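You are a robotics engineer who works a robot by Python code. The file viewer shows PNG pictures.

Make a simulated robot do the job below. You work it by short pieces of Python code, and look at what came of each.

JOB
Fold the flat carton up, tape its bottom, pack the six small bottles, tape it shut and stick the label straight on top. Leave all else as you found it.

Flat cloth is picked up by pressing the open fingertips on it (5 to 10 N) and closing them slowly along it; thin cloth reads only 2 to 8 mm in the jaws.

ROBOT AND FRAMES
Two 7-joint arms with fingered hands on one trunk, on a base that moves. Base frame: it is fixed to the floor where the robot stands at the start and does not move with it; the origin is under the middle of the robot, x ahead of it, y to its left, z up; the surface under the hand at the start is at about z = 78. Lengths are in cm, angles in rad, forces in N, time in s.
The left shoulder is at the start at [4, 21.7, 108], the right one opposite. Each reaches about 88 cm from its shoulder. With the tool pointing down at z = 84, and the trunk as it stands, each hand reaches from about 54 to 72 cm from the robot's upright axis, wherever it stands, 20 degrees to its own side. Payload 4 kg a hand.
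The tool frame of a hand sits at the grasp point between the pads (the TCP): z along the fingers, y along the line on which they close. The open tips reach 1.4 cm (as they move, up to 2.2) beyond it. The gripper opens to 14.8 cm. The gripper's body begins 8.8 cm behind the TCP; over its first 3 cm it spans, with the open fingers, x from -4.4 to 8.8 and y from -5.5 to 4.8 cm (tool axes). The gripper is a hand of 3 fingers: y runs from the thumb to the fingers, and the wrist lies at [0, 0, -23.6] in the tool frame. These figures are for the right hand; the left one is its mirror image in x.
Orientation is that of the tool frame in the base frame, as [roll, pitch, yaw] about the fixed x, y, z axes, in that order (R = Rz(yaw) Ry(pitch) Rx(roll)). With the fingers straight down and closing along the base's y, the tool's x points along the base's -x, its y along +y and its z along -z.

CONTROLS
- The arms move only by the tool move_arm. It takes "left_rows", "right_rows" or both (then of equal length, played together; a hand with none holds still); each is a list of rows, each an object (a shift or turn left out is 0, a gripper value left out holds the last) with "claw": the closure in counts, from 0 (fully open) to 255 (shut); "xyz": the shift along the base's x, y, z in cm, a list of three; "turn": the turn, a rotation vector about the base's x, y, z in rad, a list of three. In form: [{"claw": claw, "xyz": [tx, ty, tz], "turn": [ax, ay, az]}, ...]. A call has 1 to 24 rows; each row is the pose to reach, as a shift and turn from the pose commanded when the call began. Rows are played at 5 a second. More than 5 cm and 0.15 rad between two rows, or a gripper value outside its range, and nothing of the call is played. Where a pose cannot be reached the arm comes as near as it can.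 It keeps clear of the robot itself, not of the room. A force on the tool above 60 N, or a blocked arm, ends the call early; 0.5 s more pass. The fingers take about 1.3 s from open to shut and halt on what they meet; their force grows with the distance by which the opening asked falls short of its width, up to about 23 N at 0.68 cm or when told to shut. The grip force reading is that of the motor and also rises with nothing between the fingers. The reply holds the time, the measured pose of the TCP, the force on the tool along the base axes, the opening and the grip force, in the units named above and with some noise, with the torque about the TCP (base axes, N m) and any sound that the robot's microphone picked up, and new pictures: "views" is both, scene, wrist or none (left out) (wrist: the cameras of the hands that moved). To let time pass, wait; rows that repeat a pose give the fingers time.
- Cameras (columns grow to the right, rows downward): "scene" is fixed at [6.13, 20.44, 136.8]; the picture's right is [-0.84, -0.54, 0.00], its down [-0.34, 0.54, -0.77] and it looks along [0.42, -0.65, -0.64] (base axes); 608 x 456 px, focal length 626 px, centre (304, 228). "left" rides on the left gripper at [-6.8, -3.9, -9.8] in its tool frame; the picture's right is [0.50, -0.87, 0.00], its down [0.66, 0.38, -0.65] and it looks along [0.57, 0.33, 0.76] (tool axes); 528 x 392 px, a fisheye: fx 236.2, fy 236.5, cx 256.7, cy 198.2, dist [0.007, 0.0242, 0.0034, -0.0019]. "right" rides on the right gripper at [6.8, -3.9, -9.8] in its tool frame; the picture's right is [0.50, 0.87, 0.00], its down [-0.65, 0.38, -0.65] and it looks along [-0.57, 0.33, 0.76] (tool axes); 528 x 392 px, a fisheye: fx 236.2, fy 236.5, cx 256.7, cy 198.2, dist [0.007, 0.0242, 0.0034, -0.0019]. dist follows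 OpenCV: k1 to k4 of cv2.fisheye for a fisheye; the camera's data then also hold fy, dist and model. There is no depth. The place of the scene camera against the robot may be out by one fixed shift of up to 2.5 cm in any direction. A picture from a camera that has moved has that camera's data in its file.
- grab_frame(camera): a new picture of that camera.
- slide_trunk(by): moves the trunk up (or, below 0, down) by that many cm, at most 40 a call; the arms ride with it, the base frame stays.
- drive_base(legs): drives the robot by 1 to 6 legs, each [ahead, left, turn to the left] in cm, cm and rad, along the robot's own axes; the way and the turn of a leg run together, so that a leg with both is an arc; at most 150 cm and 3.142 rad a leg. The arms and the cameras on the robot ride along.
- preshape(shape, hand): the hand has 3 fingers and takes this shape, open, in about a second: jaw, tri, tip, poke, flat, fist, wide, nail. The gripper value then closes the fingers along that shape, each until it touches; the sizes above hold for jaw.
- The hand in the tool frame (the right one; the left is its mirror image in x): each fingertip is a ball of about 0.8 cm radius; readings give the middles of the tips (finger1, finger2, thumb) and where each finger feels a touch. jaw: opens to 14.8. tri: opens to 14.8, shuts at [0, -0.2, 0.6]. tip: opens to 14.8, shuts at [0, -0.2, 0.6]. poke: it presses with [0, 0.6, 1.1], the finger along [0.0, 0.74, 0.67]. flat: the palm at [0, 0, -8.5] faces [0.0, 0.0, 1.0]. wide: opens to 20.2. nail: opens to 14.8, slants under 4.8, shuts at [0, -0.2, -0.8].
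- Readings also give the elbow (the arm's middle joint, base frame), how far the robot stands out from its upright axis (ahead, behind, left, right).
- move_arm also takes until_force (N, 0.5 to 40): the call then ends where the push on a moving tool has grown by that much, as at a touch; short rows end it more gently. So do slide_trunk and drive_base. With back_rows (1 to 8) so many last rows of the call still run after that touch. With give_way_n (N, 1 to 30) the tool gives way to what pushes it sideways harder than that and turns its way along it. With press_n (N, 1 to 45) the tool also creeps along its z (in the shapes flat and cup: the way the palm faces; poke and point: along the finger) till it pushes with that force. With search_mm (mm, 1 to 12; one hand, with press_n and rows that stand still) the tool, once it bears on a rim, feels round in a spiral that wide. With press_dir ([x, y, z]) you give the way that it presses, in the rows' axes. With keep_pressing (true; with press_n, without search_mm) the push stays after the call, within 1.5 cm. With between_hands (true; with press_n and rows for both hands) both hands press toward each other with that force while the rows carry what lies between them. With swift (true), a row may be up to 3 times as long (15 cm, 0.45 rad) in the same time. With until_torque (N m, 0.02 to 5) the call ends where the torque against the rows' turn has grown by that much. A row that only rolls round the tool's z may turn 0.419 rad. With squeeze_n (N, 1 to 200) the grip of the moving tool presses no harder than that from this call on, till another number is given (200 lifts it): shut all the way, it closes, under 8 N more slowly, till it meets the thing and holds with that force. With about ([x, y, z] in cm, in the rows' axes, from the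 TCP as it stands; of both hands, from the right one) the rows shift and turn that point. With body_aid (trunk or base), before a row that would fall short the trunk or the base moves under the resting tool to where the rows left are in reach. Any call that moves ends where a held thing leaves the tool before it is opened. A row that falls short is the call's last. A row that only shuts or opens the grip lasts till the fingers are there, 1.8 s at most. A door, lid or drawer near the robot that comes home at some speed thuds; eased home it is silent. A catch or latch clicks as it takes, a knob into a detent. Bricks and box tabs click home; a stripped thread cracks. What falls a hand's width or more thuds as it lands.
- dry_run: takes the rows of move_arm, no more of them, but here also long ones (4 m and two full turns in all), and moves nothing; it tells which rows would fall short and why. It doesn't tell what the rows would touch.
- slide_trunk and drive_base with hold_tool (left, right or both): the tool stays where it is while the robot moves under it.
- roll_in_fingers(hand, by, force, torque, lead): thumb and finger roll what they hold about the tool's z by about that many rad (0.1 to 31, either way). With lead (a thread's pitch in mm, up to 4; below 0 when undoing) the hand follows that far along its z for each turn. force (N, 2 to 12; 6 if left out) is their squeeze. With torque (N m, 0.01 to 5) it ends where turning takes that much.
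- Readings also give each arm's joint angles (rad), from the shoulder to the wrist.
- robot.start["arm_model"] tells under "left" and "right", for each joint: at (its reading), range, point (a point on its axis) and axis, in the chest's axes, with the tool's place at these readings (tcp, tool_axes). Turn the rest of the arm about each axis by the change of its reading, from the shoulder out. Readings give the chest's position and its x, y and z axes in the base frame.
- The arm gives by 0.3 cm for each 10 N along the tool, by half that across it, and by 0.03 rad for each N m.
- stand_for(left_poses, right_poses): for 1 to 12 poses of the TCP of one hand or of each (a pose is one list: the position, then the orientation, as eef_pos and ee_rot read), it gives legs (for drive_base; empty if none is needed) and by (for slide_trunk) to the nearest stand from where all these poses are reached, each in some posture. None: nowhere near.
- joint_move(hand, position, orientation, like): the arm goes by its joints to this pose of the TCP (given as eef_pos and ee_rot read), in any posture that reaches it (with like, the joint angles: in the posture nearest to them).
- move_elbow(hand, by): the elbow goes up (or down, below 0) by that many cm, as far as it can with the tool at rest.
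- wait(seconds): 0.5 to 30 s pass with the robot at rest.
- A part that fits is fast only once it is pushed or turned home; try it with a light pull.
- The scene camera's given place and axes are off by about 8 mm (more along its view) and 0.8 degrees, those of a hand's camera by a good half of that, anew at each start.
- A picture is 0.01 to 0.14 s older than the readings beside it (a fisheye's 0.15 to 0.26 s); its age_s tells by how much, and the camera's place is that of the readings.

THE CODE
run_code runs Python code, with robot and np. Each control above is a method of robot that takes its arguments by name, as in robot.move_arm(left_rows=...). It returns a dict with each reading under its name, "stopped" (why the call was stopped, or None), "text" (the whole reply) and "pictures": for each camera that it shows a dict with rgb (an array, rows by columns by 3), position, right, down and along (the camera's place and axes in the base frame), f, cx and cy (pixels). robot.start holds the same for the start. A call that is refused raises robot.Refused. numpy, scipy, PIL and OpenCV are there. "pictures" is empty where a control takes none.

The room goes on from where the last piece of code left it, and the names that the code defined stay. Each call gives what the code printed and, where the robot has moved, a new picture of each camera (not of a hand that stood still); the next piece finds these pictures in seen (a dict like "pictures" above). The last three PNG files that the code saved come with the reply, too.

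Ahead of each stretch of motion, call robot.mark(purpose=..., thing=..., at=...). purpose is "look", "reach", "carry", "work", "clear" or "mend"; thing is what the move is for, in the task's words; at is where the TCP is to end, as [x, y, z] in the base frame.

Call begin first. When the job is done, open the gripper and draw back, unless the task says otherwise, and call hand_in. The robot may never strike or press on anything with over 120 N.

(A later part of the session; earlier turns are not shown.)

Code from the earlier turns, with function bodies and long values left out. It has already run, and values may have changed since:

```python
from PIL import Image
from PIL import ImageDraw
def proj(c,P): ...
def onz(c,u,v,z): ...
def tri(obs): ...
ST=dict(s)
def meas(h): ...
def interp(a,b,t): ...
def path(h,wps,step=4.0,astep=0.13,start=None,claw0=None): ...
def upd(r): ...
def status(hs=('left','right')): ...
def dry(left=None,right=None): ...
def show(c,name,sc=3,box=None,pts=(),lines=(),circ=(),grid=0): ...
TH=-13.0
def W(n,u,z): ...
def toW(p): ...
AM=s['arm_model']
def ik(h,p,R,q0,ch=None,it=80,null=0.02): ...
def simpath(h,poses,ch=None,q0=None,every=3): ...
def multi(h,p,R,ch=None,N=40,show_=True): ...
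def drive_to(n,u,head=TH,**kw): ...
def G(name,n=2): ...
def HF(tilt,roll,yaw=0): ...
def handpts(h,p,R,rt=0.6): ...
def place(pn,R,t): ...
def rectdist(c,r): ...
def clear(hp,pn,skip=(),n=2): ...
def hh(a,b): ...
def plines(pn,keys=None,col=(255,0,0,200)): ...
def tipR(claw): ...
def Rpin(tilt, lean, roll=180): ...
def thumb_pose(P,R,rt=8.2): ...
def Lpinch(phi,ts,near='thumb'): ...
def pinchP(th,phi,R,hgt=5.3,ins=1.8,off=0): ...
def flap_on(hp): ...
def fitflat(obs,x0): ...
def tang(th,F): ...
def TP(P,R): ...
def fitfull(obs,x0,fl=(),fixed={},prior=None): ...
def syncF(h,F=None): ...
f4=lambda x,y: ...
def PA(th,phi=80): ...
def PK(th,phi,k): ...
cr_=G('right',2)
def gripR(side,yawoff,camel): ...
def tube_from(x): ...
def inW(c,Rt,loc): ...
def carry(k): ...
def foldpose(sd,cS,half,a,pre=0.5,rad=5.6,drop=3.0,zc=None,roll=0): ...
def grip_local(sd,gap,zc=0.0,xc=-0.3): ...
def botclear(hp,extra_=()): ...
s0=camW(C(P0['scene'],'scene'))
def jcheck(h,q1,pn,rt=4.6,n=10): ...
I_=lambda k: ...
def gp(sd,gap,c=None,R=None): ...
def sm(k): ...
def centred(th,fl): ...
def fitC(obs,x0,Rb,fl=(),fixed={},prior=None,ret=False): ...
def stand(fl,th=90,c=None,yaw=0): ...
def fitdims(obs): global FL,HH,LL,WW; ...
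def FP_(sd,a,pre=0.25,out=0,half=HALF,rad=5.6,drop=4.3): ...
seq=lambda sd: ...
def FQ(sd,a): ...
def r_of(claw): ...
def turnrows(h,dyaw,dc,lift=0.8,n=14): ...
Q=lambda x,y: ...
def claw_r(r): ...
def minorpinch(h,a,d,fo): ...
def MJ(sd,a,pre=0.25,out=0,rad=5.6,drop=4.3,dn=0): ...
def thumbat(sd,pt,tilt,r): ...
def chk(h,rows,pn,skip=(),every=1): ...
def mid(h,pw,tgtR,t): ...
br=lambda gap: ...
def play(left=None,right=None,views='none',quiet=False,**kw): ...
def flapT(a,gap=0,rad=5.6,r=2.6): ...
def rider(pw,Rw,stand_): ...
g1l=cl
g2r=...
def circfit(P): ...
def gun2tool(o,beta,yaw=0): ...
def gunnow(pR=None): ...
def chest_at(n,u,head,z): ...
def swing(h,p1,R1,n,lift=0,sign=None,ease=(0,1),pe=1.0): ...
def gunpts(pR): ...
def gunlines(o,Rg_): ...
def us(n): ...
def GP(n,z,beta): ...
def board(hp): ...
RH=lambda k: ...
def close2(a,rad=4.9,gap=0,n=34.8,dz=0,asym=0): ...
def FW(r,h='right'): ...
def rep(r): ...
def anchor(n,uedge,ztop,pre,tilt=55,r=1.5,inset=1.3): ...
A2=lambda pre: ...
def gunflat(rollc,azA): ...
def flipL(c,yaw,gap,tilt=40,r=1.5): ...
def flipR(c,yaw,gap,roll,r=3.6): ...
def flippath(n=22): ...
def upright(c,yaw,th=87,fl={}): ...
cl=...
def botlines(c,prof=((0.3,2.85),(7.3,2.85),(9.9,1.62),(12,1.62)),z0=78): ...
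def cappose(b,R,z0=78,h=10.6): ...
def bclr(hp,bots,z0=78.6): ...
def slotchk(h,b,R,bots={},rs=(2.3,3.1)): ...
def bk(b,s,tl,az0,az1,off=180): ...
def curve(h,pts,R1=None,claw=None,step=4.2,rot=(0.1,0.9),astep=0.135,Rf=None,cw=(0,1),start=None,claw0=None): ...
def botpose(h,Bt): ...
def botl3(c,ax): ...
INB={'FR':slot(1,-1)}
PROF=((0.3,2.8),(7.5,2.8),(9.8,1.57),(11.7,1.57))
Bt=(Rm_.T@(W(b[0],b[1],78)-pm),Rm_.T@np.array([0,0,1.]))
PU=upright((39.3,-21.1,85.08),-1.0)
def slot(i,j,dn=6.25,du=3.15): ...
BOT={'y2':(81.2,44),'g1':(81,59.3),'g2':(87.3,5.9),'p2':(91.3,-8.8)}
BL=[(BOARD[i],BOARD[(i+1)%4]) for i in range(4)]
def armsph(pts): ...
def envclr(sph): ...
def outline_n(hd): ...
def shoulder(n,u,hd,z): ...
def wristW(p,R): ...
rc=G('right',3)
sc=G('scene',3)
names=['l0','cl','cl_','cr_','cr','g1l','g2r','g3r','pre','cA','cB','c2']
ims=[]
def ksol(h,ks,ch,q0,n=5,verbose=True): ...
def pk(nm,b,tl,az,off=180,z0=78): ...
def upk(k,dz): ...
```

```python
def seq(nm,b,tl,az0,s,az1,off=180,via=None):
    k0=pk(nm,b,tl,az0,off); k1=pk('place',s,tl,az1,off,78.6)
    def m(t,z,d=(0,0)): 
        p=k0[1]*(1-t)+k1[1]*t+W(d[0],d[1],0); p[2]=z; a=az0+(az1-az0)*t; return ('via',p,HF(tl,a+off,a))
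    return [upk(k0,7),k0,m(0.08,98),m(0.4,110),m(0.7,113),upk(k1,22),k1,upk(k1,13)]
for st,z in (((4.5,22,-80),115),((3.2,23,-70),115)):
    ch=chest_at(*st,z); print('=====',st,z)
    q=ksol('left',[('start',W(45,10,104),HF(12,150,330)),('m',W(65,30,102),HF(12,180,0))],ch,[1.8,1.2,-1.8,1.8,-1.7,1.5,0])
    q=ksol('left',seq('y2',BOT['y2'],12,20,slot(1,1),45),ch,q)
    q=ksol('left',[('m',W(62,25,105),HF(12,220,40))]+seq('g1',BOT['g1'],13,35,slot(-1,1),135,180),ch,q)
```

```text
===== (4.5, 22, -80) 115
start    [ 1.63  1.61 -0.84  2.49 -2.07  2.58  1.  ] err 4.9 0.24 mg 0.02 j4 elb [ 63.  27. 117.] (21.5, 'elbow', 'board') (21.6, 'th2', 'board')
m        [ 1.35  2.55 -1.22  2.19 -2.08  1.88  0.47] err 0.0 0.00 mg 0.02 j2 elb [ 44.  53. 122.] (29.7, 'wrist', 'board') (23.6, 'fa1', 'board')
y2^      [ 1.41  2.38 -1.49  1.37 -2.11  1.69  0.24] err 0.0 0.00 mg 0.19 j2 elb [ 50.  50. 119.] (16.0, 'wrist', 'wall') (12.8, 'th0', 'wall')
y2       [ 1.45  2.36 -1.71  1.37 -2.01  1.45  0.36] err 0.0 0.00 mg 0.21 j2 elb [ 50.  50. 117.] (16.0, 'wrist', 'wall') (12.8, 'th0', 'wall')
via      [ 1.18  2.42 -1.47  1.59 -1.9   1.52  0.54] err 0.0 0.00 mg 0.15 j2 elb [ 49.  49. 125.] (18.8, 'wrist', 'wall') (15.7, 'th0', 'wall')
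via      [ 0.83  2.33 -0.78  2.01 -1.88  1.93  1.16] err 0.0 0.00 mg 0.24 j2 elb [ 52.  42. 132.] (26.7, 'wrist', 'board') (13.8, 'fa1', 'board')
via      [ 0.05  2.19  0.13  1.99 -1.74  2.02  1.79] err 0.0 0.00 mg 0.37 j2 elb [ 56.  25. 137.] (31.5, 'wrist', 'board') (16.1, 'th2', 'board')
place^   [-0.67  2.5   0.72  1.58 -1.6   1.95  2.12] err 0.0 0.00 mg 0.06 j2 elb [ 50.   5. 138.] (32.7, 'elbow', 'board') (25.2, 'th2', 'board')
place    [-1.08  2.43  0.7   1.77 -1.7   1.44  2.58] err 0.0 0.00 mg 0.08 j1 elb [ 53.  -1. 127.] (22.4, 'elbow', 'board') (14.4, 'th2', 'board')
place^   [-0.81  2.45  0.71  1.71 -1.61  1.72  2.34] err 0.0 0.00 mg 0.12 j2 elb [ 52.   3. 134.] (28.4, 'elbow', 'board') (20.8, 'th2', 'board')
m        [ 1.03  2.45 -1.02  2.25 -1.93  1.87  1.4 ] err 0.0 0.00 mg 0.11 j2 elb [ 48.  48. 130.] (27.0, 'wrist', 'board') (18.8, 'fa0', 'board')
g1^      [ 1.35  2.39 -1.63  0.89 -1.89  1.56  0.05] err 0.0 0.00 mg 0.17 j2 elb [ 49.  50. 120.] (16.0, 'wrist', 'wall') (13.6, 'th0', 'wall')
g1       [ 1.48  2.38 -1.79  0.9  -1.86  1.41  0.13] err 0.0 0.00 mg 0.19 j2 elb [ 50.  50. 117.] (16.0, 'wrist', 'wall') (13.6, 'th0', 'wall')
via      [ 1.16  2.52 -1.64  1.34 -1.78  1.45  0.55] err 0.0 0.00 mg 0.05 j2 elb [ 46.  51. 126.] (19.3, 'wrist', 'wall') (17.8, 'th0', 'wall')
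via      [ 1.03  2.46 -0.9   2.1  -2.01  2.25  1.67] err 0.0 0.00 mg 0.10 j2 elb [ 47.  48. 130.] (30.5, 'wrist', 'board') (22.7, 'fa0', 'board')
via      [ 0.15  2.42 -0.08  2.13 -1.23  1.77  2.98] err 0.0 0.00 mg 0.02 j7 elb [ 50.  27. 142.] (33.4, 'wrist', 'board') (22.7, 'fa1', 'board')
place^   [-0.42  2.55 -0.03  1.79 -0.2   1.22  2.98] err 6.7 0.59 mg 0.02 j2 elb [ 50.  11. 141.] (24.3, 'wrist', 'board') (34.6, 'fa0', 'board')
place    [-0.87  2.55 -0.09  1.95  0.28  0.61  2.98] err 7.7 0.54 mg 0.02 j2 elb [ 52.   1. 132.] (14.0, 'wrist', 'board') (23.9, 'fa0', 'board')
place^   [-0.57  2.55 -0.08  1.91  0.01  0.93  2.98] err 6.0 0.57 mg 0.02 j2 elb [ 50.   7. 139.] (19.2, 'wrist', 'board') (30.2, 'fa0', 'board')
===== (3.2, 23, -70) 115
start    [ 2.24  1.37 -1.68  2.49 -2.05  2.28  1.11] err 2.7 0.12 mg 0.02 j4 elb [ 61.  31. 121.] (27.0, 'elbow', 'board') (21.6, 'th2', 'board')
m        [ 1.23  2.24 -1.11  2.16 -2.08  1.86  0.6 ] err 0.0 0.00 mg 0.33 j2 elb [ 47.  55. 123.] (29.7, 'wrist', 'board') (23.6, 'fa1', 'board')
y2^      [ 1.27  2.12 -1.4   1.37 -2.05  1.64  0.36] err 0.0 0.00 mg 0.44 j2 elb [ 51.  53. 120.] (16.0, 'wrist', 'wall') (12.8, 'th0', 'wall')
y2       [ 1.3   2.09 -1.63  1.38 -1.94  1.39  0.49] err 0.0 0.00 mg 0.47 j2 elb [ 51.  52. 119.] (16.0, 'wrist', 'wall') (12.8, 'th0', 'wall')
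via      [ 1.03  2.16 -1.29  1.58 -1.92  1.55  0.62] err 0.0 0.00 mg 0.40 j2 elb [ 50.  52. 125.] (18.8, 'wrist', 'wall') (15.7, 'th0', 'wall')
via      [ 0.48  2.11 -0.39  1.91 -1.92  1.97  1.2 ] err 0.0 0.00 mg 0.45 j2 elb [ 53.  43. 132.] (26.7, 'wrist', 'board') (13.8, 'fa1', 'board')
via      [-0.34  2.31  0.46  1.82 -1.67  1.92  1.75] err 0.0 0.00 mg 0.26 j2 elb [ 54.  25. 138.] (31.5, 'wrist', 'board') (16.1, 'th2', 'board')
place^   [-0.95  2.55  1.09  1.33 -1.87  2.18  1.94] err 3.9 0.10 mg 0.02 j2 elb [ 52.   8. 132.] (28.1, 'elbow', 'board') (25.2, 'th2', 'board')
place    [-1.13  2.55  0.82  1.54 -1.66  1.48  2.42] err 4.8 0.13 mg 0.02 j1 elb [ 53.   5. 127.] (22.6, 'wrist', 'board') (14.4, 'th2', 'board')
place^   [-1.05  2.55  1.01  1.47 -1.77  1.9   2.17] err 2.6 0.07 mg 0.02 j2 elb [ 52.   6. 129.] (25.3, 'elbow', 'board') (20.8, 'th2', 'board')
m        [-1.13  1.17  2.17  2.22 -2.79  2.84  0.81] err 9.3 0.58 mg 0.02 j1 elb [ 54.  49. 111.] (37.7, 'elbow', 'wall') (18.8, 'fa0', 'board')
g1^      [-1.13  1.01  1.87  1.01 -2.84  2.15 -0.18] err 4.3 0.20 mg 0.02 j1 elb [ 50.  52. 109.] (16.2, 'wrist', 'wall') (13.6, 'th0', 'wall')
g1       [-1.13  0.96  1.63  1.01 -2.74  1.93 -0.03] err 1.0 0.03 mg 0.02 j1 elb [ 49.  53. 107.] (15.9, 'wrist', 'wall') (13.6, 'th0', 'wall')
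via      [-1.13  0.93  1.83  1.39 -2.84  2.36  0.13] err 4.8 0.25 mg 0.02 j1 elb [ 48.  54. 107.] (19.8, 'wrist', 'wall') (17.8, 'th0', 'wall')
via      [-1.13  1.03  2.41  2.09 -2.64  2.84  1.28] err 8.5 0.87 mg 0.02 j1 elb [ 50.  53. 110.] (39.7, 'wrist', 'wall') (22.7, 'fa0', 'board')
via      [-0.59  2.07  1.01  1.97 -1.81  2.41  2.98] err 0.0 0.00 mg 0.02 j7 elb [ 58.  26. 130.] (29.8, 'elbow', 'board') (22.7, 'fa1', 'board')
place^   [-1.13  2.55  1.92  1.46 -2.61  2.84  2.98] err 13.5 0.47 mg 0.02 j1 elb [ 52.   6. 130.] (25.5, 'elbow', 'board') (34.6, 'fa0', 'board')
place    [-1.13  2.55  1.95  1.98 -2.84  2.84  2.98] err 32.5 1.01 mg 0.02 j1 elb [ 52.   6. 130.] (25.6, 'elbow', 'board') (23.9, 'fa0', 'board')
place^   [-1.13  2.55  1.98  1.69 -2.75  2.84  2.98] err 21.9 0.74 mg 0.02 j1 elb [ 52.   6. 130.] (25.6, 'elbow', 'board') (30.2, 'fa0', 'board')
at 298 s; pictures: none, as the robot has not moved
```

```python
def seq(nm,b,tl,az0,s,az1,off=180,bulge=(0,0)):
    k0=pk(nm,b,tl,az0,off); k1=pk('place',s,tl,az1,off,78.6)
    def m(t,z): 
        p=k0[1]*(1-t)+k1[1]*t+W(bulge[0],bulge[1],0)*np.sin(np.pi*t); p[2]=z; a=az0+(az1-az0)*t; return ('via',p,HF(tl,a+off,a))
    return [upk(k0,7),k0,m(0.08,98),m(0.4,107),m(0.7,112),upk(k1,22),k1,upk(k1,13)]
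for st,z in (((1.0,24,-60),115),):
    ch=chest_at(*st,z); print('=====',st,z)
    q=ksol('left',[('start',W(62,20,104),HF(12,60,330))],ch,[1.8,1.2,-1.8,1.8,-1.7,1.5,-1])
    q=ksol('left',seq('y2',BOT['y2'],12,20,slot(1,1),45,60,(4,-2)),ch,q)
    q=ksol('left',[('m',W(66,15,105),HF(12,100,40))]+seq('g1',BOT['g1'],13,35,slot(-1,1),135,60,(8,-3)),ch,q)
for st,z in (((5.5,13,-82),119),):
    ch=chest_at(*st,z); print('=====',st,z)
    for off in (180,60):
        q=ksol('left',[('start',W(65,5,108),HF(12,off,0))],ch,[1.8,1.2,-1.8,1.8,-1.7,1.5,np.radians(off-170)])
        q=ksol('left',seq('g2',BOT['g2'],12,-10,slot(0,-1),-33,off,(0,0)),ch,q)
        q=ksol('left',[('m',W(66,-10,112),HF(12,off-20,-20))]+seq('p2',BOT['p2'],14,-20,slot(0,1),33,off,(0,0)),ch,q)
B6={str((a,b)):slot(a,b) for a in (-1,0,1) for b in (-1,1)}
for (i,j),az,tl in (((0,-1),-33,12),((0,1),33,14),((1,1),45,12),((-1,1),135,13)):
    for off in (180,60):
        print((i,j),off,slotchk('left',slot(i,j),HF(tl,az+off,az),{k:v for k,v in B6.items() if k!=str((i,j))},rs=(2.2,2.9)))
```

```text
99 -1.67] err 0.0 0.00 mg 0.46 j5 elb [ 52.  52. 117.] (17.8, 'wrist', 'wall') (13.5, 'cam', 'wall')
via      [ 2.06  1.32 -1.7   1.6  -2.71  2.59 -1.36] err 0.0 0.00 mg 0.15 j5 elb [ 57.  39. 120.] (22.2, 'wrist', 'board') (9.5, 'th1', 'board')
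via      [ 2.2   0.79 -1.97  1.44 -2.17  2.32 -0.69] err 0.0 0.00 mg 0.54 j6 elb [ 54.  23. 130.] (28.9, 'wrist', 'board') (12.8, 'fb2', 'board')
place^   [ 2.07  0.22 -1.98  0.96 -1.95  2.26 -0.44] err 0.0 0.00 mg 0.58 j3 elb [ 43.   6. 132.] (33.4, 'elbow', 'board') (25.2, 'fb2', 'board')
place    [ 1.69  0.32 -1.91  1.21 -2.03  1.85  0.01] err 0.0 0.00 mg 0.65 j3 elb [ 47.   5. 119.] (22.2, 'elbow', 'board') (14.4, 'fb2', 'board')
place^   [ 1.94  0.29 -1.95  1.14 -1.93  2.05 -0.19] err 0.0 0.00 mg 0.61 j3 elb [ 46.   6. 127.] (28.2, 'elbow', 'board') (20.8, 'fb2', 'board')
m        [ 2.44  1.24 -2.27  1.74 -2.27  2.23 -0.75] err 0.0 0.00 mg 0.30 j3 elb [ 57.  39. 125.] (20.8, 'wrist', 'board') (8.9, 'th1', 'board')
g1^      [ 1.5   1.88 -1.38  0.95 -2.36  1.83 -1.95] err 0.0 0.00 mg 0.50 j5 elb [ 49.  56. 116.] (16.0, 'wrist', 'wall') (10.7, 'cam', 'wall')
g1       [ 1.44  1.88 -1.65  0.96 -2.01  1.49 -1.77] err 0.0 0.00 mg 0.69 j2 elb [ 49.  56. 116.] (16.0, 'wrist', 'wall') (10.7, 'cam', 'wall')
via      [ 1.04  1.94 -1.17  1.23 -2.1   1.73 -1.48] err 0.0 0.00 mg 0.63 j2 elb [ 48.  56. 121.] (17.3, 'wrist', 'wall') (11.9, 'cam', 'wall')
via      [-0.12  1.94  0.16  1.6  -2.13  2.21 -0.45] err 0.0 0.00 mg 0.62 j2 elb [ 54.  44. 128.] (24.5, 'wrist', 'board') (17.5, 'th0', 'board')
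via      [-0.69  2.42  0.73  1.51 -1.6   2.09  0.56] err 0.0 0.00 mg 0.14 j2 elb [ 52.  25. 136.] (28.9, 'wrist', 'board') (16.5, 'th2', 'board')
place^   [-1.09  2.55  1.3   1.23 -1.59  2.09  1.53] err 13.9 0.33 mg 0.02 j2 elb [ 52.  16. 129.] (27.4, 'elbow', 'board') (34.6, 'th0', 'board')
place    [-1.13  2.55  0.96  1.45 -1.33  1.38  1.82] err 15.7 0.37 mg 0.02 j1 elb [ 53.  15. 127.] (21.1, 'wrist', 'board') (23.9, 'th0', 'board')
place^   [-1.13  2.55  1.18  1.36 -1.47  1.8   1.68] err 12.8 0.31 mg 0.02 j1 elb [ 52.  15. 128.] (25.7, 'wrist', 'board') (30.2, 'th0', 'board')
===== (5.5, 13, -82) 119
start    [ 1.6   2.04 -1.12  2.21 -2.56  2.57  0.52] err 0.0 0.00 mg 0.29 j6 elb [ 59.  31. 120.] (23.1, 'wrist', 'board') (5.4, 'th2', 'board')
g2^      [ 1.79  1.9  -1.66  1.32 -2.37  1.82  0.09] err 0.0 0.00 mg 0.49 j5 elb [ 62.  25. 117.] (10.2, 'wrist', 'wall') (6.5, 'th0', 'wall')
g2       [ 1.63  1.88 -1.83  1.29 -2.08  1.43  0.29] err 0.0 0.00 mg 0.69 j2 elb [ 62.  25. 118.] (5.5, 'wrist', 'board') (6.0, 'body', 'board')
via      [ 1.32  1.93 -1.39  1.51 -2.13  1.66  0.32] err 0.0 0.00 mg 0.63 j2 elb [ 61.  26. 122.] (10.5, 'wrist', 'board') (4.3, 'fa0', 'board')
via      [ 0.97  1.88 -0.78  1.99 -2.19  2.01  0.61] err 0.0 0.00 mg 0.52 j4 elb [ 62.  23. 126.] (20.8, 'wrist', 'board') (2.3, 'th2', 'board')
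via      [-0.16  1.94  0.47  2.16 -1.98  2.    1.01] err 0.0 0.00 mg 0.36 j4 elb [ 62.  12. 133.] (24.0, 'elbow', 'board') (17.4, 'th2', 'board')
place^   [-0.61  2.36  0.84  2.11 -1.7   1.65  1.41] err 0.0 0.00 mg 0.21 j2 elb [ 54.  -2. 140.] (33.1, 'elbow', 'board') (30.0, 'th2', 'board')
place    [-1.07  2.43  0.62  2.22 -2.13  1.18  1.99] err 0.0 0.00 mg 0.08 j1 elb [ 54. -11. 131.] (25.2, 'elbow', 'board') (19.3, 'th2', 'board')
place^   [-0.74  2.39  0.7   2.22 -1.8   1.37  1.67] err 0.0 0.00 mg 0.18 j2 elb [ 54.  -5. 138.] (31.2, 'elbow', 'board') (25.7, 'th2', 'board')
m        [ 0.45  1.93 -0.25  1.92 -2.04  1.97  0.66] err 0.0 0.00 mg 0.59 j4 elb [ 61.  19. 131.] (25.8, 'elbow', 'board') (7.5, 'th2', 'board')
p2^      [ 0.68  1.42 -0.37  0.87 -2.54  1.82 -0.14] err 0.0 0.00 mg 0.32 j5 elb [ 64.  11. 116.] (6.7, 'wrist', 'wall') (2.1, 'cam', 'wall')
p2       [ 0.62  1.42 -0.62  0.83 -2.22  1.52  0.01] err 0.0 0.00 mg 0.64 j5 elb [ 64.  11. 114.] (3.6, 'fore', 'board') (2.1, 'cam', 'wall')
via      [ 0.71  1.57 -0.64  1.16 -2.3   1.75  0.21] err 0.0 0.00 mg 0.56 j5 elb [ 64.  14. 119.] (10.3, 'fore', 'board') (6.7, 'cam', 'wall')
via      [ 0.14  1.68  0.1   1.79 -2.49  2.27  0.81] err 0.0 0.00 mg 0.38 j5 elb [ 64.  15. 124.] (16.4, 'elbow', 'board') (1.5, 'th2', 'board')
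via      [-0.28  2.07  0.46  2.05 -1.93  2.03  1.69] err 0.0 0.00 mg 0.46 j4 elb [ 60.   9. 136.] (27.0, 'elbow', 'board') (16.4, 'th2', 'board')
place^   [-0.62  2.37  0.85  2.13 -1.62  1.87  2.45] err 0.0 0.00 mg 0.19 j2 elb [ 54.  -2. 141.] (33.4, 'elbow', 'board') (30.3, 'th2', 'board')
place    [-1.13  2.4   0.71  2.24 -1.98  1.4   2.96] err 0.0 0.00 mg 0.02 j1 elb [ 54. -11. 129.] (23.5, 'elbow', 'board') (19.6, 'th2', 'board')
place^   [-0.8   2.37  0.79  2.24 -1.72  1.63  2.69] err 0.0 0.00 mg 0.20 j2 elb [ 55.  -6. 137.] (29.8, 'elbow', 'board') (25.9, 'th2', 'board')
start    [ 1.59  2.04 -1.12  2.21 -2.55  2.57 -1.57] err 0.0 0.00 mg 0.29 j6 elb [ 59.  31. 120.] (23.1, 'wrist', 'board') (5.4, 'fb2', 'board')
g2^      [ 1.78  1.9  -1.65  1.31 -2.37  1.82 -2.  ] err 0.0 0.00 mg 0.49 j5 elb [ 62.  25. 117.] (10.1, 'wrist', 'wall') (6.5, 'fb0', 'wall')
g2       [ 1.61  1.88 -1.82  1.29 -2.07  1.42 -1.8 ] err 0.0 0.00 mg 0.69 j2 elb [ 62.  25. 118.] (5.5, 'wrist', 'board') (6.0, 'body', 'board')
via      [ 1.3   1.94 -1.38  1.51 -2.12  1.64 -1.76] err 0.0 0.00 mg 0.63 j2 elb [ 61.  26. 122.] (10.5, 'wrist', 'board') (4.3, 'th0', 'board')
via      [ 0.95  1.88 -0.77  1.99 -2.18  1.99 -1.48] err 0.0 0.00 mg 0.52 j4 elb [ 62.  23. 126.] (20.8, 'wrist', 'board') (2.3, 'fb2', 'board')
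via      [-0.15  1.94  0.45  2.16 -1.97  1.99 -1.08] err 0.0 0.00 mg 0.36 j4 elb [ 62.  12. 133.] (24.2, 'elbow', 'board') (17.4, 'fb2', 'board')
place^   [-0.61  2.36  0.84  2.11 -1.7   1.64 -0.68] err 0.0 0.00 mg 0.20 j2 elb [ 54.  -2. 140.] (33.2, 'elbow', 'board') (30.0, 'fb2', 'board')
place    [-1.07  2.44  0.61  2.22 -2.13  1.17 -0.1 ] err 0.0 0.00 mg 0.09 j1 elb [ 54. -11. 131.] (25.4, 'elbow', 'board') (19.3, 'fb2', 'board')
place^   [-0.74  2.39  0.69  2.22 -1.8   1.37 -0.43] err 0.0 0.00 mg 0.17 j2 elb [ 54.  -5. 138.] (31.4, 'elbow', 'board') (25.7, 'fb2', 'board')
m        [ 0.44  1.94 -0.25  1.92 -2.03  1.96 -1.42] err 0.0 0.00 mg 0.59 j4 elb [ 61.  19. 132.] (26.1, 'elbow', 'board') (7.5, 'fb2', 'board')
p2^      [ 0.68  1.42 -0.38  0.87 -2.54  1.82 -2.24] err 0.0 0.00 mg 0.33 j5 elb [ 64.  11. 116.] (6.7, 'wrist', 'wall') (2.9, 'fb0', 'wall')
p2       [ 0.64  1.42 -0.65  0.83 -2.21  1.51 -2.08] err 0.0 0.00 mg 0.65 j5 elb [ 64.  11. 115.] (3.7, 'fore', 'board') (2.9, 'fb0', 'wall')
via      [ 0.74  1.57 -0.67  1.16 -2.3   1.75 -1.89] err 0.0 0.00 mg 0.56 j5 elb [ 64.  14. 119.] (10.3, 'fore', 'board') (7.0, 'fb0', 'wall')
via      [ 0.89  1.54 -0.51  1.79 -2.83  2.59 -1.55] err 0.0 0.00 mg 0.04 j5 elb [ 64.  13. 119.] (12.5, 'elbow', 'board') (1.5, 'fb2', 'board')
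via      [ 2.38  1.26 -1.99  2.05 -2.42  2.6  -0.7 ] err 0.0 0.00 mg 0.26 j6 elb [ 63.   6. 128.] (18.3, 'elbow', 'board') (16.4, 'fb2', 'board')
place^   [ 2.19  0.89 -1.82  2.13 -1.94  2.3   0.27] err 0.0 0.00 mg 0.38 j4 elb [ 57.  -5. 133.] (25.4, 'elbow', 'board') (30.3, 'fb2', 'board')
place    [ 1.68  0.9  -1.96  2.24 -2.24  1.86  0.66] err 0.0 0.00 mg 0.27 j4 elb [ 58.  -9. 121.] (14.9, 'elbow', 'board') (19.6, 'fb2', 'board')
place^   [ 2.    0.91 -1.89  2.24 -2.01  2.08  0.48] err 0.0 0.00 mg 0.27 j4 elb [ 58.  -7. 129.] (21.0, 'elbow', 'board') (25.9, 'fb2', 'board')
(0, -1) 180 [(0.9, 'th0', 'tG'), (0.8, 'th0', 'tG'), (-0.2, 'fb1', '(0, 1)')]
(0, -1) 60 [(0.9, 'fb0', 'tG'), (0.8, 'fb0', 'tG'), (-0.2, 'fa1', '(0, 1)')]
(0, 1) 180 [(0.9, 'cam', 'tT'), (0.9, 'cam', 'tT'), (-0.3, 'fa1', '(0, -1)')]
(0, 1) 60 [(1.1, 'fb0', 'tT'), (1.0, 'fb0', 'tT'), (-0.3, 'th1', '(0, -1)')]
(1, 1) 180 [(0.4, 'th0', 'tT'), (0.2, 'th0', 'tT'), (-0.2, 'fa1', '(1, -1)')]
(1, 1) 60 [(0.4, 'fb0', 'tT'), (0.2, 'fb0', 'tT'), (-0.2, 'fa1', '(0, 1)')]
(-1, 1) 180 [(0.3, 'th0', 'tR'), (0.2, 'th0', 'tR'), (-0.2, 'fa1', '(0, 1)')]
(-1, 1) 60 [(0.3, 'fb0', 'tR'), (0.2, 'fb0', 'tR'), (-0.2, 'th1', '(0, 1)')]
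at 298 s; pictures: none, as the robot has not moved
```

```python
SA=(0.2,21.3,-50); ch=chest_at(*SA,115)
q=ksol('left',[('start',W(68,32,102),HF(12,70,10))],ch,[1.8,1.2,-1.8,1.8,-1.7,1.5,-1])
q=ksol('left',seq('y2',BOT['y2'],12,15,slot(1,1),45,60,(0,0)),ch,q)
q=ksol('left',[('m',W(60,15,105),HF(12,100,40))]+seq('g1',BOT['g1'],14,28,slot(-1,1),135,60,(3,-1)),ch,q)
pr,Rr=rider((68,32,102),HF(12,70,10),SA); print(toW(pr))
rows=curve('left',[W(36,-12,105),W(40,10,105),W(38,32,103),pr],Rr,claw=claw_r(4.2),step=4.6)
print(len(rows)); dry(left=rows); simpath('left',rows,every=4)
```

```text
start    [ 2.21  1.58 -1.88  1.82 -2.56  2.33 -1.71] err 0.0 0.00 mg 0.30 j5 elb [ 49.  54. 116.] (29.3, 'wrist', 'wall') (21.8, 'cam', 'board')
y2^      [ 2.09  1.53 -1.97  1.12 -2.33  1.86 -1.97] err 0.0 0.00 mg 0.53 j5 elb [ 50.  52. 116.] (16.2, 'wrist', 'wall') (12.3, 'cam', 'wall')
y2       [ 1.74  1.54 -1.85  1.13 -2.13  1.57 -1.81] err 0.0 0.00 mg 0.71 j3 elb [ 50.  52. 115.] (16.2, 'wrist', 'wall') (12.3, 'cam', 'wall')
via      [ 1.83  1.53 -1.64  1.34 -2.45  2.01 -1.81] err 0.0 0.00 mg 0.41 j5 elb [ 50.  52. 116.] (19.0, 'wrist', 'wall') (14.9, 'cam', 'wall')
via      [ 2.13  1.19 -1.84  1.68 -2.43  2.36 -1.19] err 0.0 0.00 mg 0.43 j5 elb [ 54.  43. 123.] (24.3, 'wrist', 'board') (12.9, 'th1', 'board')
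via      [ 2.16  0.66 -1.9   1.5  -2.08  2.25 -0.64] err 0.0 0.00 mg 0.62 j6 elb [ 52.  25. 131.] (30.7, 'wrist', 'board') (15.5, 'fb2', 'board')
place^   [ 2.05  0.03 -1.98  0.82 -1.92  2.25 -0.55] err 0.0 0.00 mg 0.43 j2 elb [ 40.   6. 131.] (35.6, 'elbow', 'board') (25.2, 'fb2', 'board')
place    [ 1.69  0.13 -1.91  1.09 -2.01  1.84 -0.09] err 0.0 0.00 mg 0.53 j2 elb [ 45.   6. 118.] (24.5, 'elbow', 'board') (14.4, 'fb2', 'board')
place^   [ 1.92  0.1  -1.94  1.02 -1.92  2.04 -0.29] err 0.0 0.00 mg 0.51 j2 elb [ 43.   6. 127.] (30.4, 'elbow', 'board') (20.8, 'fb2', 'board')
m        [ 2.3   1.06 -2.14  1.86 -2.11  2.1  -0.55] err 0.0 0.00 mg 0.43 j3 elb [ 53.  40. 127.] (23.8, 'wrist', 'board') (12.8, 'th2', 'board')
g1^      [ 2.08  1.63 -1.8   0.83 -2.51  1.87 -2.16] err 0.0 0.00 mg 0.36 j5 elb [ 48.  55. 115.] (16.7, 'wrist', 'wall') (11.5, 'cam', 'wall')
g1       [ 1.72  1.64 -1.83  0.83 -2.09  1.52 -1.96] err 0.0 0.00 mg 0.73 j3 elb [ 48.  55. 114.] (16.7, 'wrist', 'wall') (11.5, 'cam', 'wall')
via      [ 1.51  1.69 -1.31  1.21 -2.5   1.99 -1.76] err 0.0 0.00 mg 0.36 j5 elb [ 47.  57. 116.] (19.3, 'wrist', 'wall') (13.8, 'cam', 'wall')
via      [ 2.39  1.3  -2.11  1.74 -2.58  2.64 -0.72] err 0.0 0.00 mg 0.22 j6 elb [ 52.  47. 123.] (26.7, 'wrist', 'board') (19.8, 'th0', 'board')
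via      [ 2.18  0.69 -1.9   1.58 -1.93  2.4   0.52] err 0.0 0.00 mg 0.47 j6 elb [ 52.  26. 131.] (31.2, 'wrist', 'board') (20.1, 'th1', 'board')
place^   [ 2.02  0.02 -1.81  0.94 -1.69  2.27  1.24] err 0.0 0.00 mg 0.42 j2 elb [ 39.   5. 131.] (35.4, 'elbow', 'board') (34.5, 'th0', 'board')
place    [ 1.64  0.1  -1.79  1.18 -1.77  1.82  1.6 ] err 0.0 0.00 mg 0.50 j2 elb [ 44.   5. 117.] (24.4, 'elbow', 'board') (23.8, 'th0', 'board')
place^   [ 1.87  0.08 -1.78  1.12 -1.68  2.04  1.46] err 0.0 0.00 mg 0.48 j2 elb [ 42.   5. 125.] (30.0, 'elbow', 'board') (30.2, 'th0', 'board')
[ 29.44  50.25 102.  ]
17
every row is in reach
left fingertips at the last pose, as now bent (base frame): [[42.1, 44.5, 102.2], [37.2, 43.1, 101.2], [41.0, 39.5, 101.2]]
0 q [ 1.97  0.07 -1.71  1.55 -1.48  1.61 -1.43] err 0.0 0.00 elbowW [ 32.  12. 129.] wristW [ 38. -15. 127.]
4 q [ 2.04  0.48 -1.79  1.79 -1.6   1.69 -1.31] err 0.0 0.00 elbowW [ 28.  27. 129.] wristW [ 40.   2. 128.]
8 q [ 2.12  0.86 -1.9   1.88 -1.82  1.84 -1.27] err 0.0 0.00 elbowW [ 21.  38. 128.] wristW [ 39.  17. 128.]
12 q [ 2.19  1.21 -1.99  1.88 -2.14  2.03 -1.33] err 0.0 0.00 elbowW [ 11.  46. 123.] wristW [ 35.  32. 126.]
16 q [ 2.25  1.57 -1.91  1.79 -2.55  2.32 -1.73] err 0.0 0.00 elbowW [  1.  49. 116.] wristW [ 27.  46. 125.]
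at 298 s; pictures: scene
```

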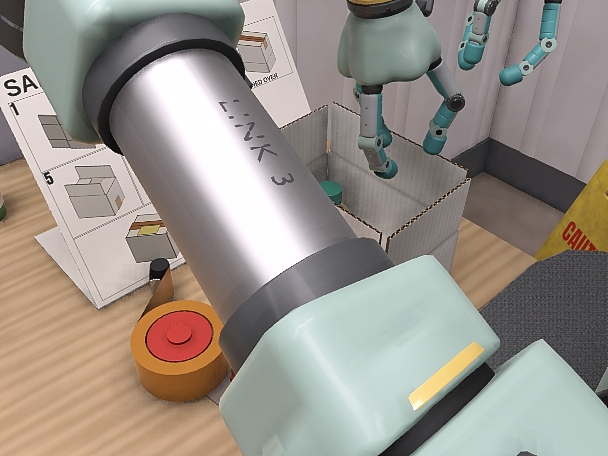

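```python
R0=HF(12,75,15); p0,_=cappose(BOT['y2'],R0)
robot.mark(purpose='reach',thing='third small bottle (yellow, far left)',at=p0.tolist())
r=play(left=rows)
sc=G('scene',3); show(sc,'b.png',3,box=(220,80,500,400),lines=plines(PU)+sum([botlines(b,PROF,78.6) for b in INB.values()],[]),grid=20)
if not r['stopped']:
    r=drive_to(SA[0],SA[1],TH+SA[2]); status(); print(toW(meas('left')[0]))
    lc=G('left',3); l4=lc
    show(lc,'a.png',2.4,lines=sum([botlines(b,PROF) for b in BOT.values()],[])+BL,grid=50)
```

```text
> left joints allow a turn about the tool's z of: [1.222, -4.712]
left p [ 40.19  42.43 102.  ] z [ 0.14  0.15 -0.98] y [-0.29  0.95  0.1 ] F [0.3, -0.4, 0.4] T [-0.03, 0.01, 0.02] gap 6.73 gf 0.2 q [2.587, 1.576, -2.234, 1.801, -2.564, 2.337, -1.738] err 0.22 0.003
base W [ 0.59 21.95  0.  ] -63.48372370049522 None
left p [ 74.16  15.67 102.25] z [ 0.21 -0.01 -0.98] y [0.54 0.83 0.1 ] F [0.2, 0.0, 0.8] T [-0.03, -0.01, 0.0] gap 6.73 gf 0.0 q [2.585, 1.574, -2.232, 1.803, -2.566, 2.339, -1.738] err 0.00 0.000
right p [ -3.18 -30.9  106.26] z [ 0.51  0.27 -0.82] y [-0.73 -0.38 -0.57] F [0.9, 0.6, -1.1] T [0.0, 0.0, 0.0] gap 4.36 gf 0.1 q [1.517, 1.234, -1.141, 1.766, -1.628, 1.958, -1.574] err 0.00 0.000
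[ 68.73  31.95 102.25]
at 305 s; pictures: scene, right, left, b.png, a.png
```

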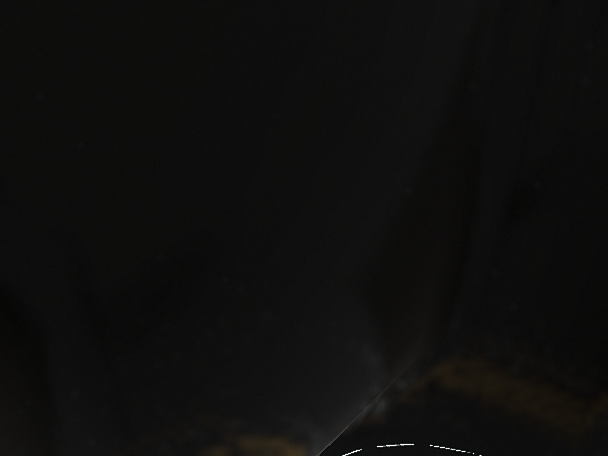

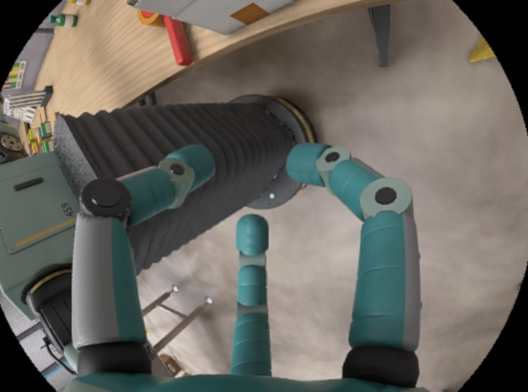

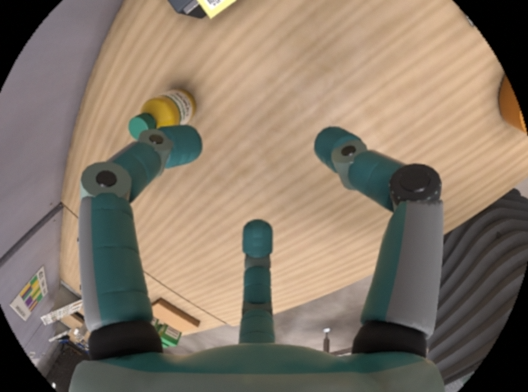

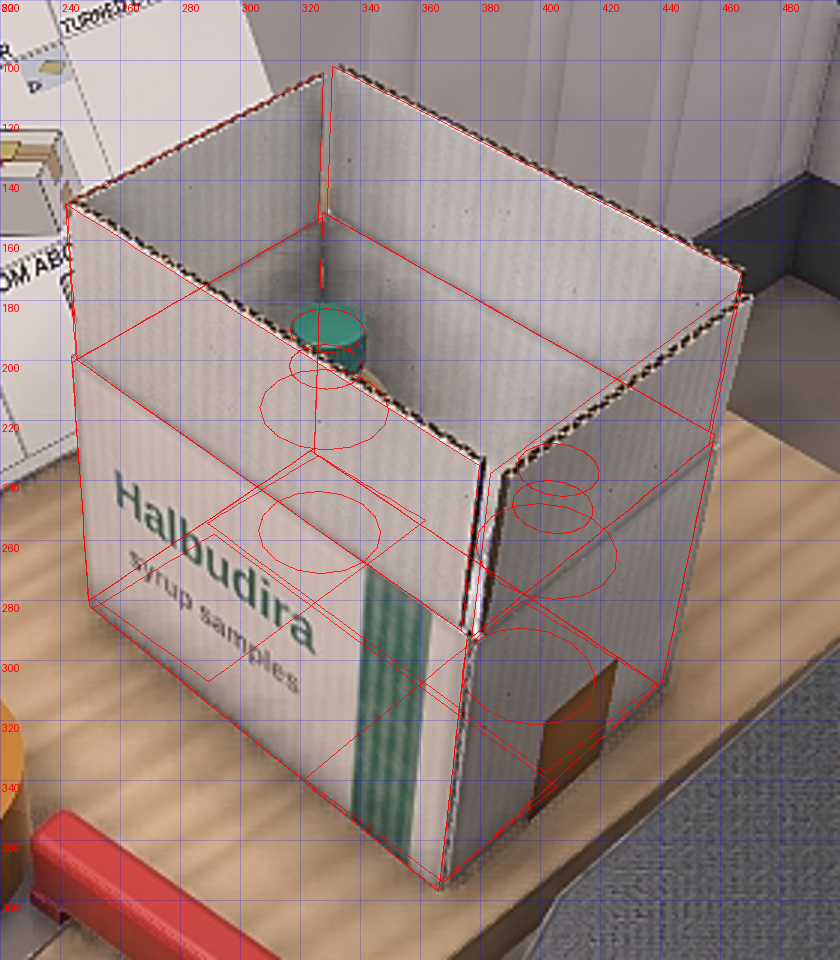

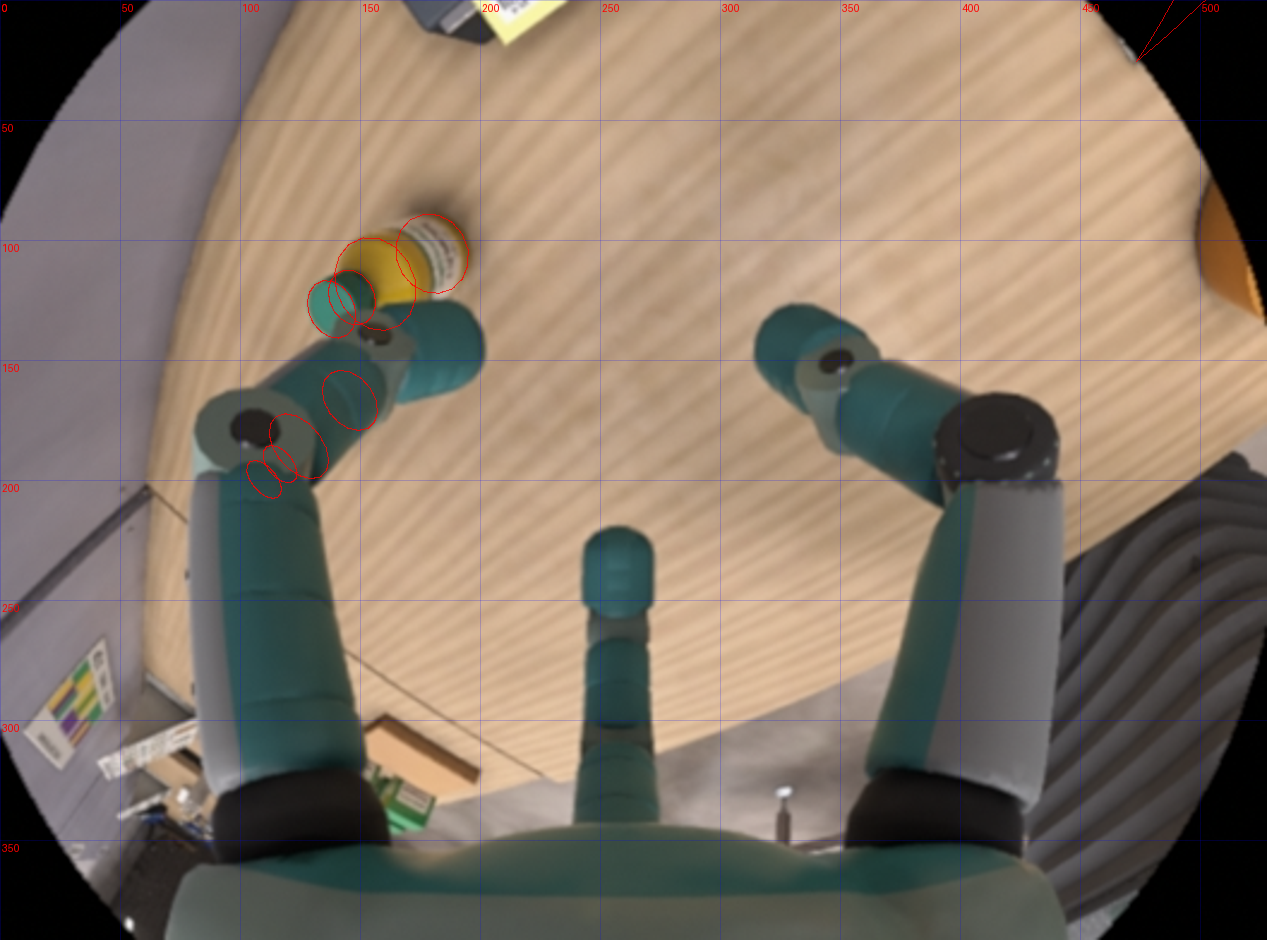

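```python
rows=curve('left',[p0+W(-3,-3,8),p0+W(-0.6,-0.5,6.0)],R0,step=3.6)
dry(left=rows+path('left',[(p0,R0)],start=rows[-1][:2]))
r=play(left=rows)
def look_cap(b,name='a.png',h='left',z0=78):
    c=G(h,3); uv=proj(c,[b[0],b[1],z0+9]).astype(int)
    show(c,name,5,box=(max(uv[0]-100,0),max(uv[1]-80,0),uv[0]+100,uv[1]+80),lines=botlines(b,PROF,z0),grid=20); print(proj(c,[b[0],b[1],z0+11.7])); return c
lc=look_cap(BOT['y2'])
rc=G('right',3); show(rc,'b.png',4,box=(30,0,330,230),grid=20,lines=[([26.5,-46,78],[26.5,95,78])])
```

```text
every row is in reach
left fingertips at the last pose, as now bent (base frame): [[93.0, 24.7, 89.4], [86.7, 28.1, 88.1], [87.0, 20.9, 88.1]]
   > left joints allow a turn about the tool's z of: [1.047, -4.887]
left p [88.13 24.11 95.21] z [ 0.21  0.   -0.98] y [0.46 0.88 0.1 ] F [-0.3, 0.6, 0.3] T [-0.01, -0.02, -0.01] gap 6.73 gf 0.1 q [2.377, 1.559, -2.262, 1.194, -2.334, 1.847, -1.92] err 0.16 0.008
[262.93 144.79]
at 307 s; pictures: scene, left, a.png, b.png
```

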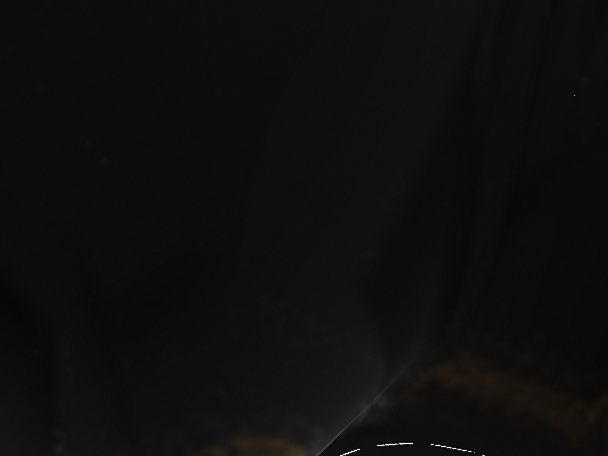

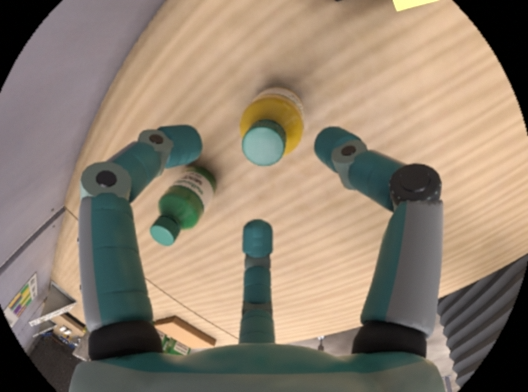

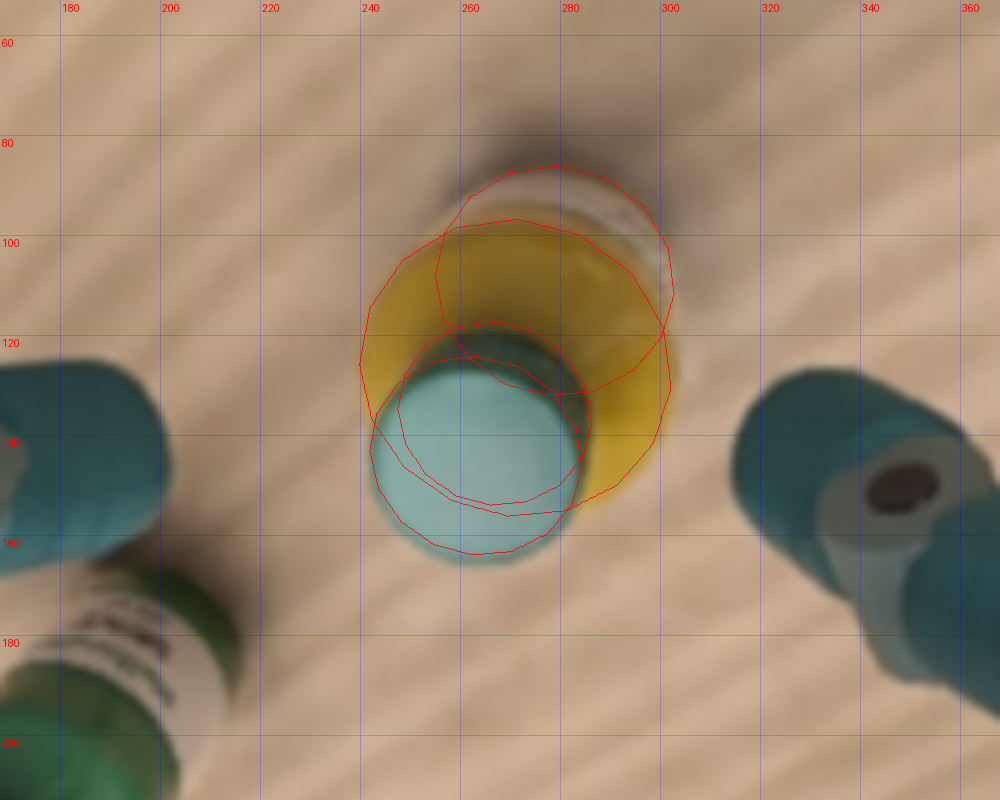

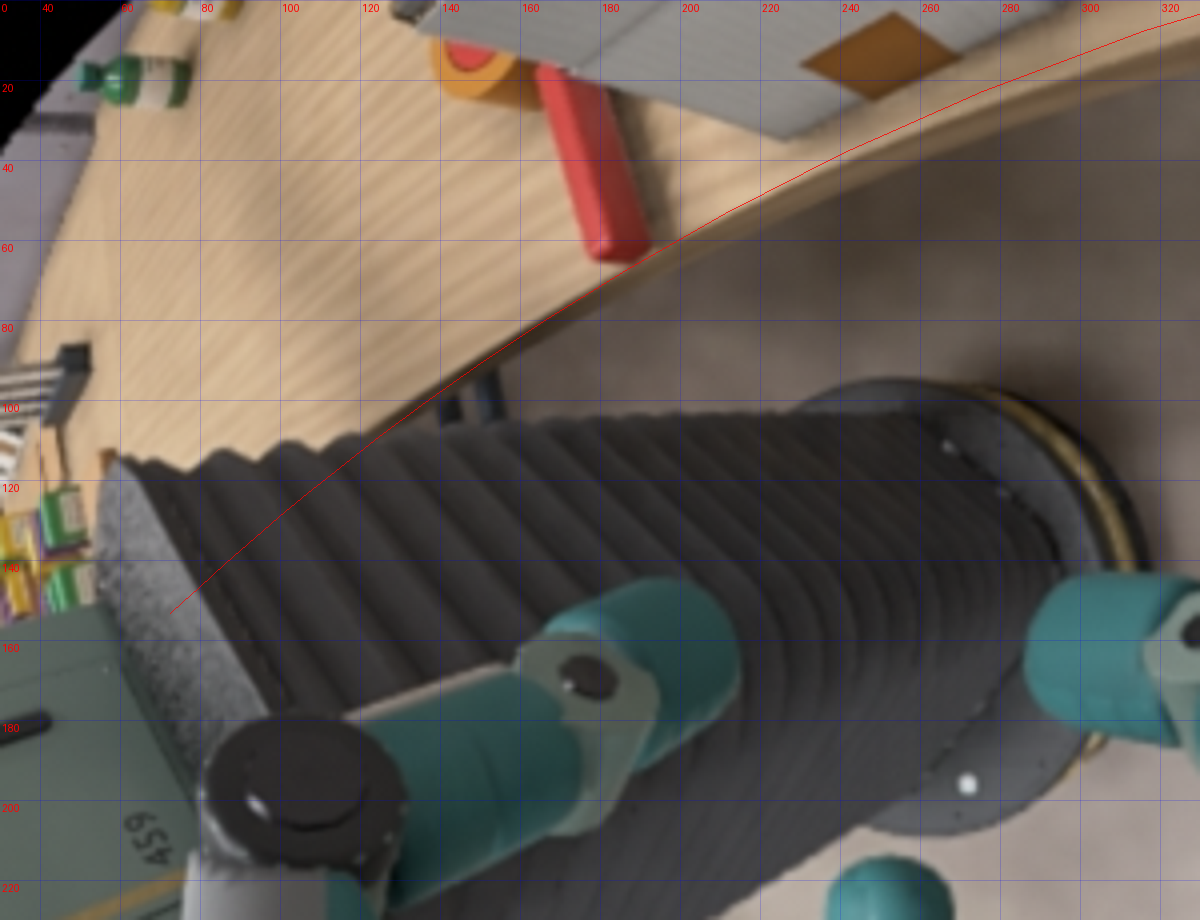

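```python
def grip_cap(b,R0,h=10.6,sq=14):
    global Bt
    p0,_=cappose(b,R0,78,h)
    r=play(left=path('left',[(p0+W(0,0,2.5),R0,claw_r(3.7)),(p0,R0,claw_r(3.3),2),(p0,R0,255,1)],step=3.0),squeeze_n=sq)
    pm,Rm_=meas('left'); Bt=(Rm_.T@(W(b[0],b[1],78)-pm),Rm_.T@np.array([0,0,1.])); print(ST['left_fingertips'],toW(pm-p0))
    c=G('left',2); show(c,'a.png',2,lines=botlines(b,PROF)); return p0
b=onz(lc,263.0,146.7,89.7)[:2]; print(b); BOT['y2']=tuple(b)
print('g1',onz(lc,165,230,89.7))
p0=grip_cap(b,R0)
```

```text
[81.09 44.1 ]
g1 [81.37 58.83 89.7 ]
   > left_touch: [[-1.39, 0.84, 0.44], [1.26, 0.74, 0.46], [-0.16, -1.7, 0.37]]
   > left joints allow a turn about the tool's z of: [1.222, -4.712]
left p [88.68 24.59 89.15] z [ 0.2   0.01 -0.98] y [0.46 0.88 0.1 ] F [-0.6, -0.4, -0.1] T [0.03, 0.03, 0.02] gap 2.71 gf 14.2 q [2.218, 1.559, -2.32, 1.169, -2.138, 1.581, -1.789] err 0.19 0.004
[[-1.74, 1.1, 0.46], [1.54, 0.97, 0.57], [0.05, -2.2, 0.65]] [-0.09 -0.16 -0.04]
at 310 s; pictures: scene, left, a.png
```

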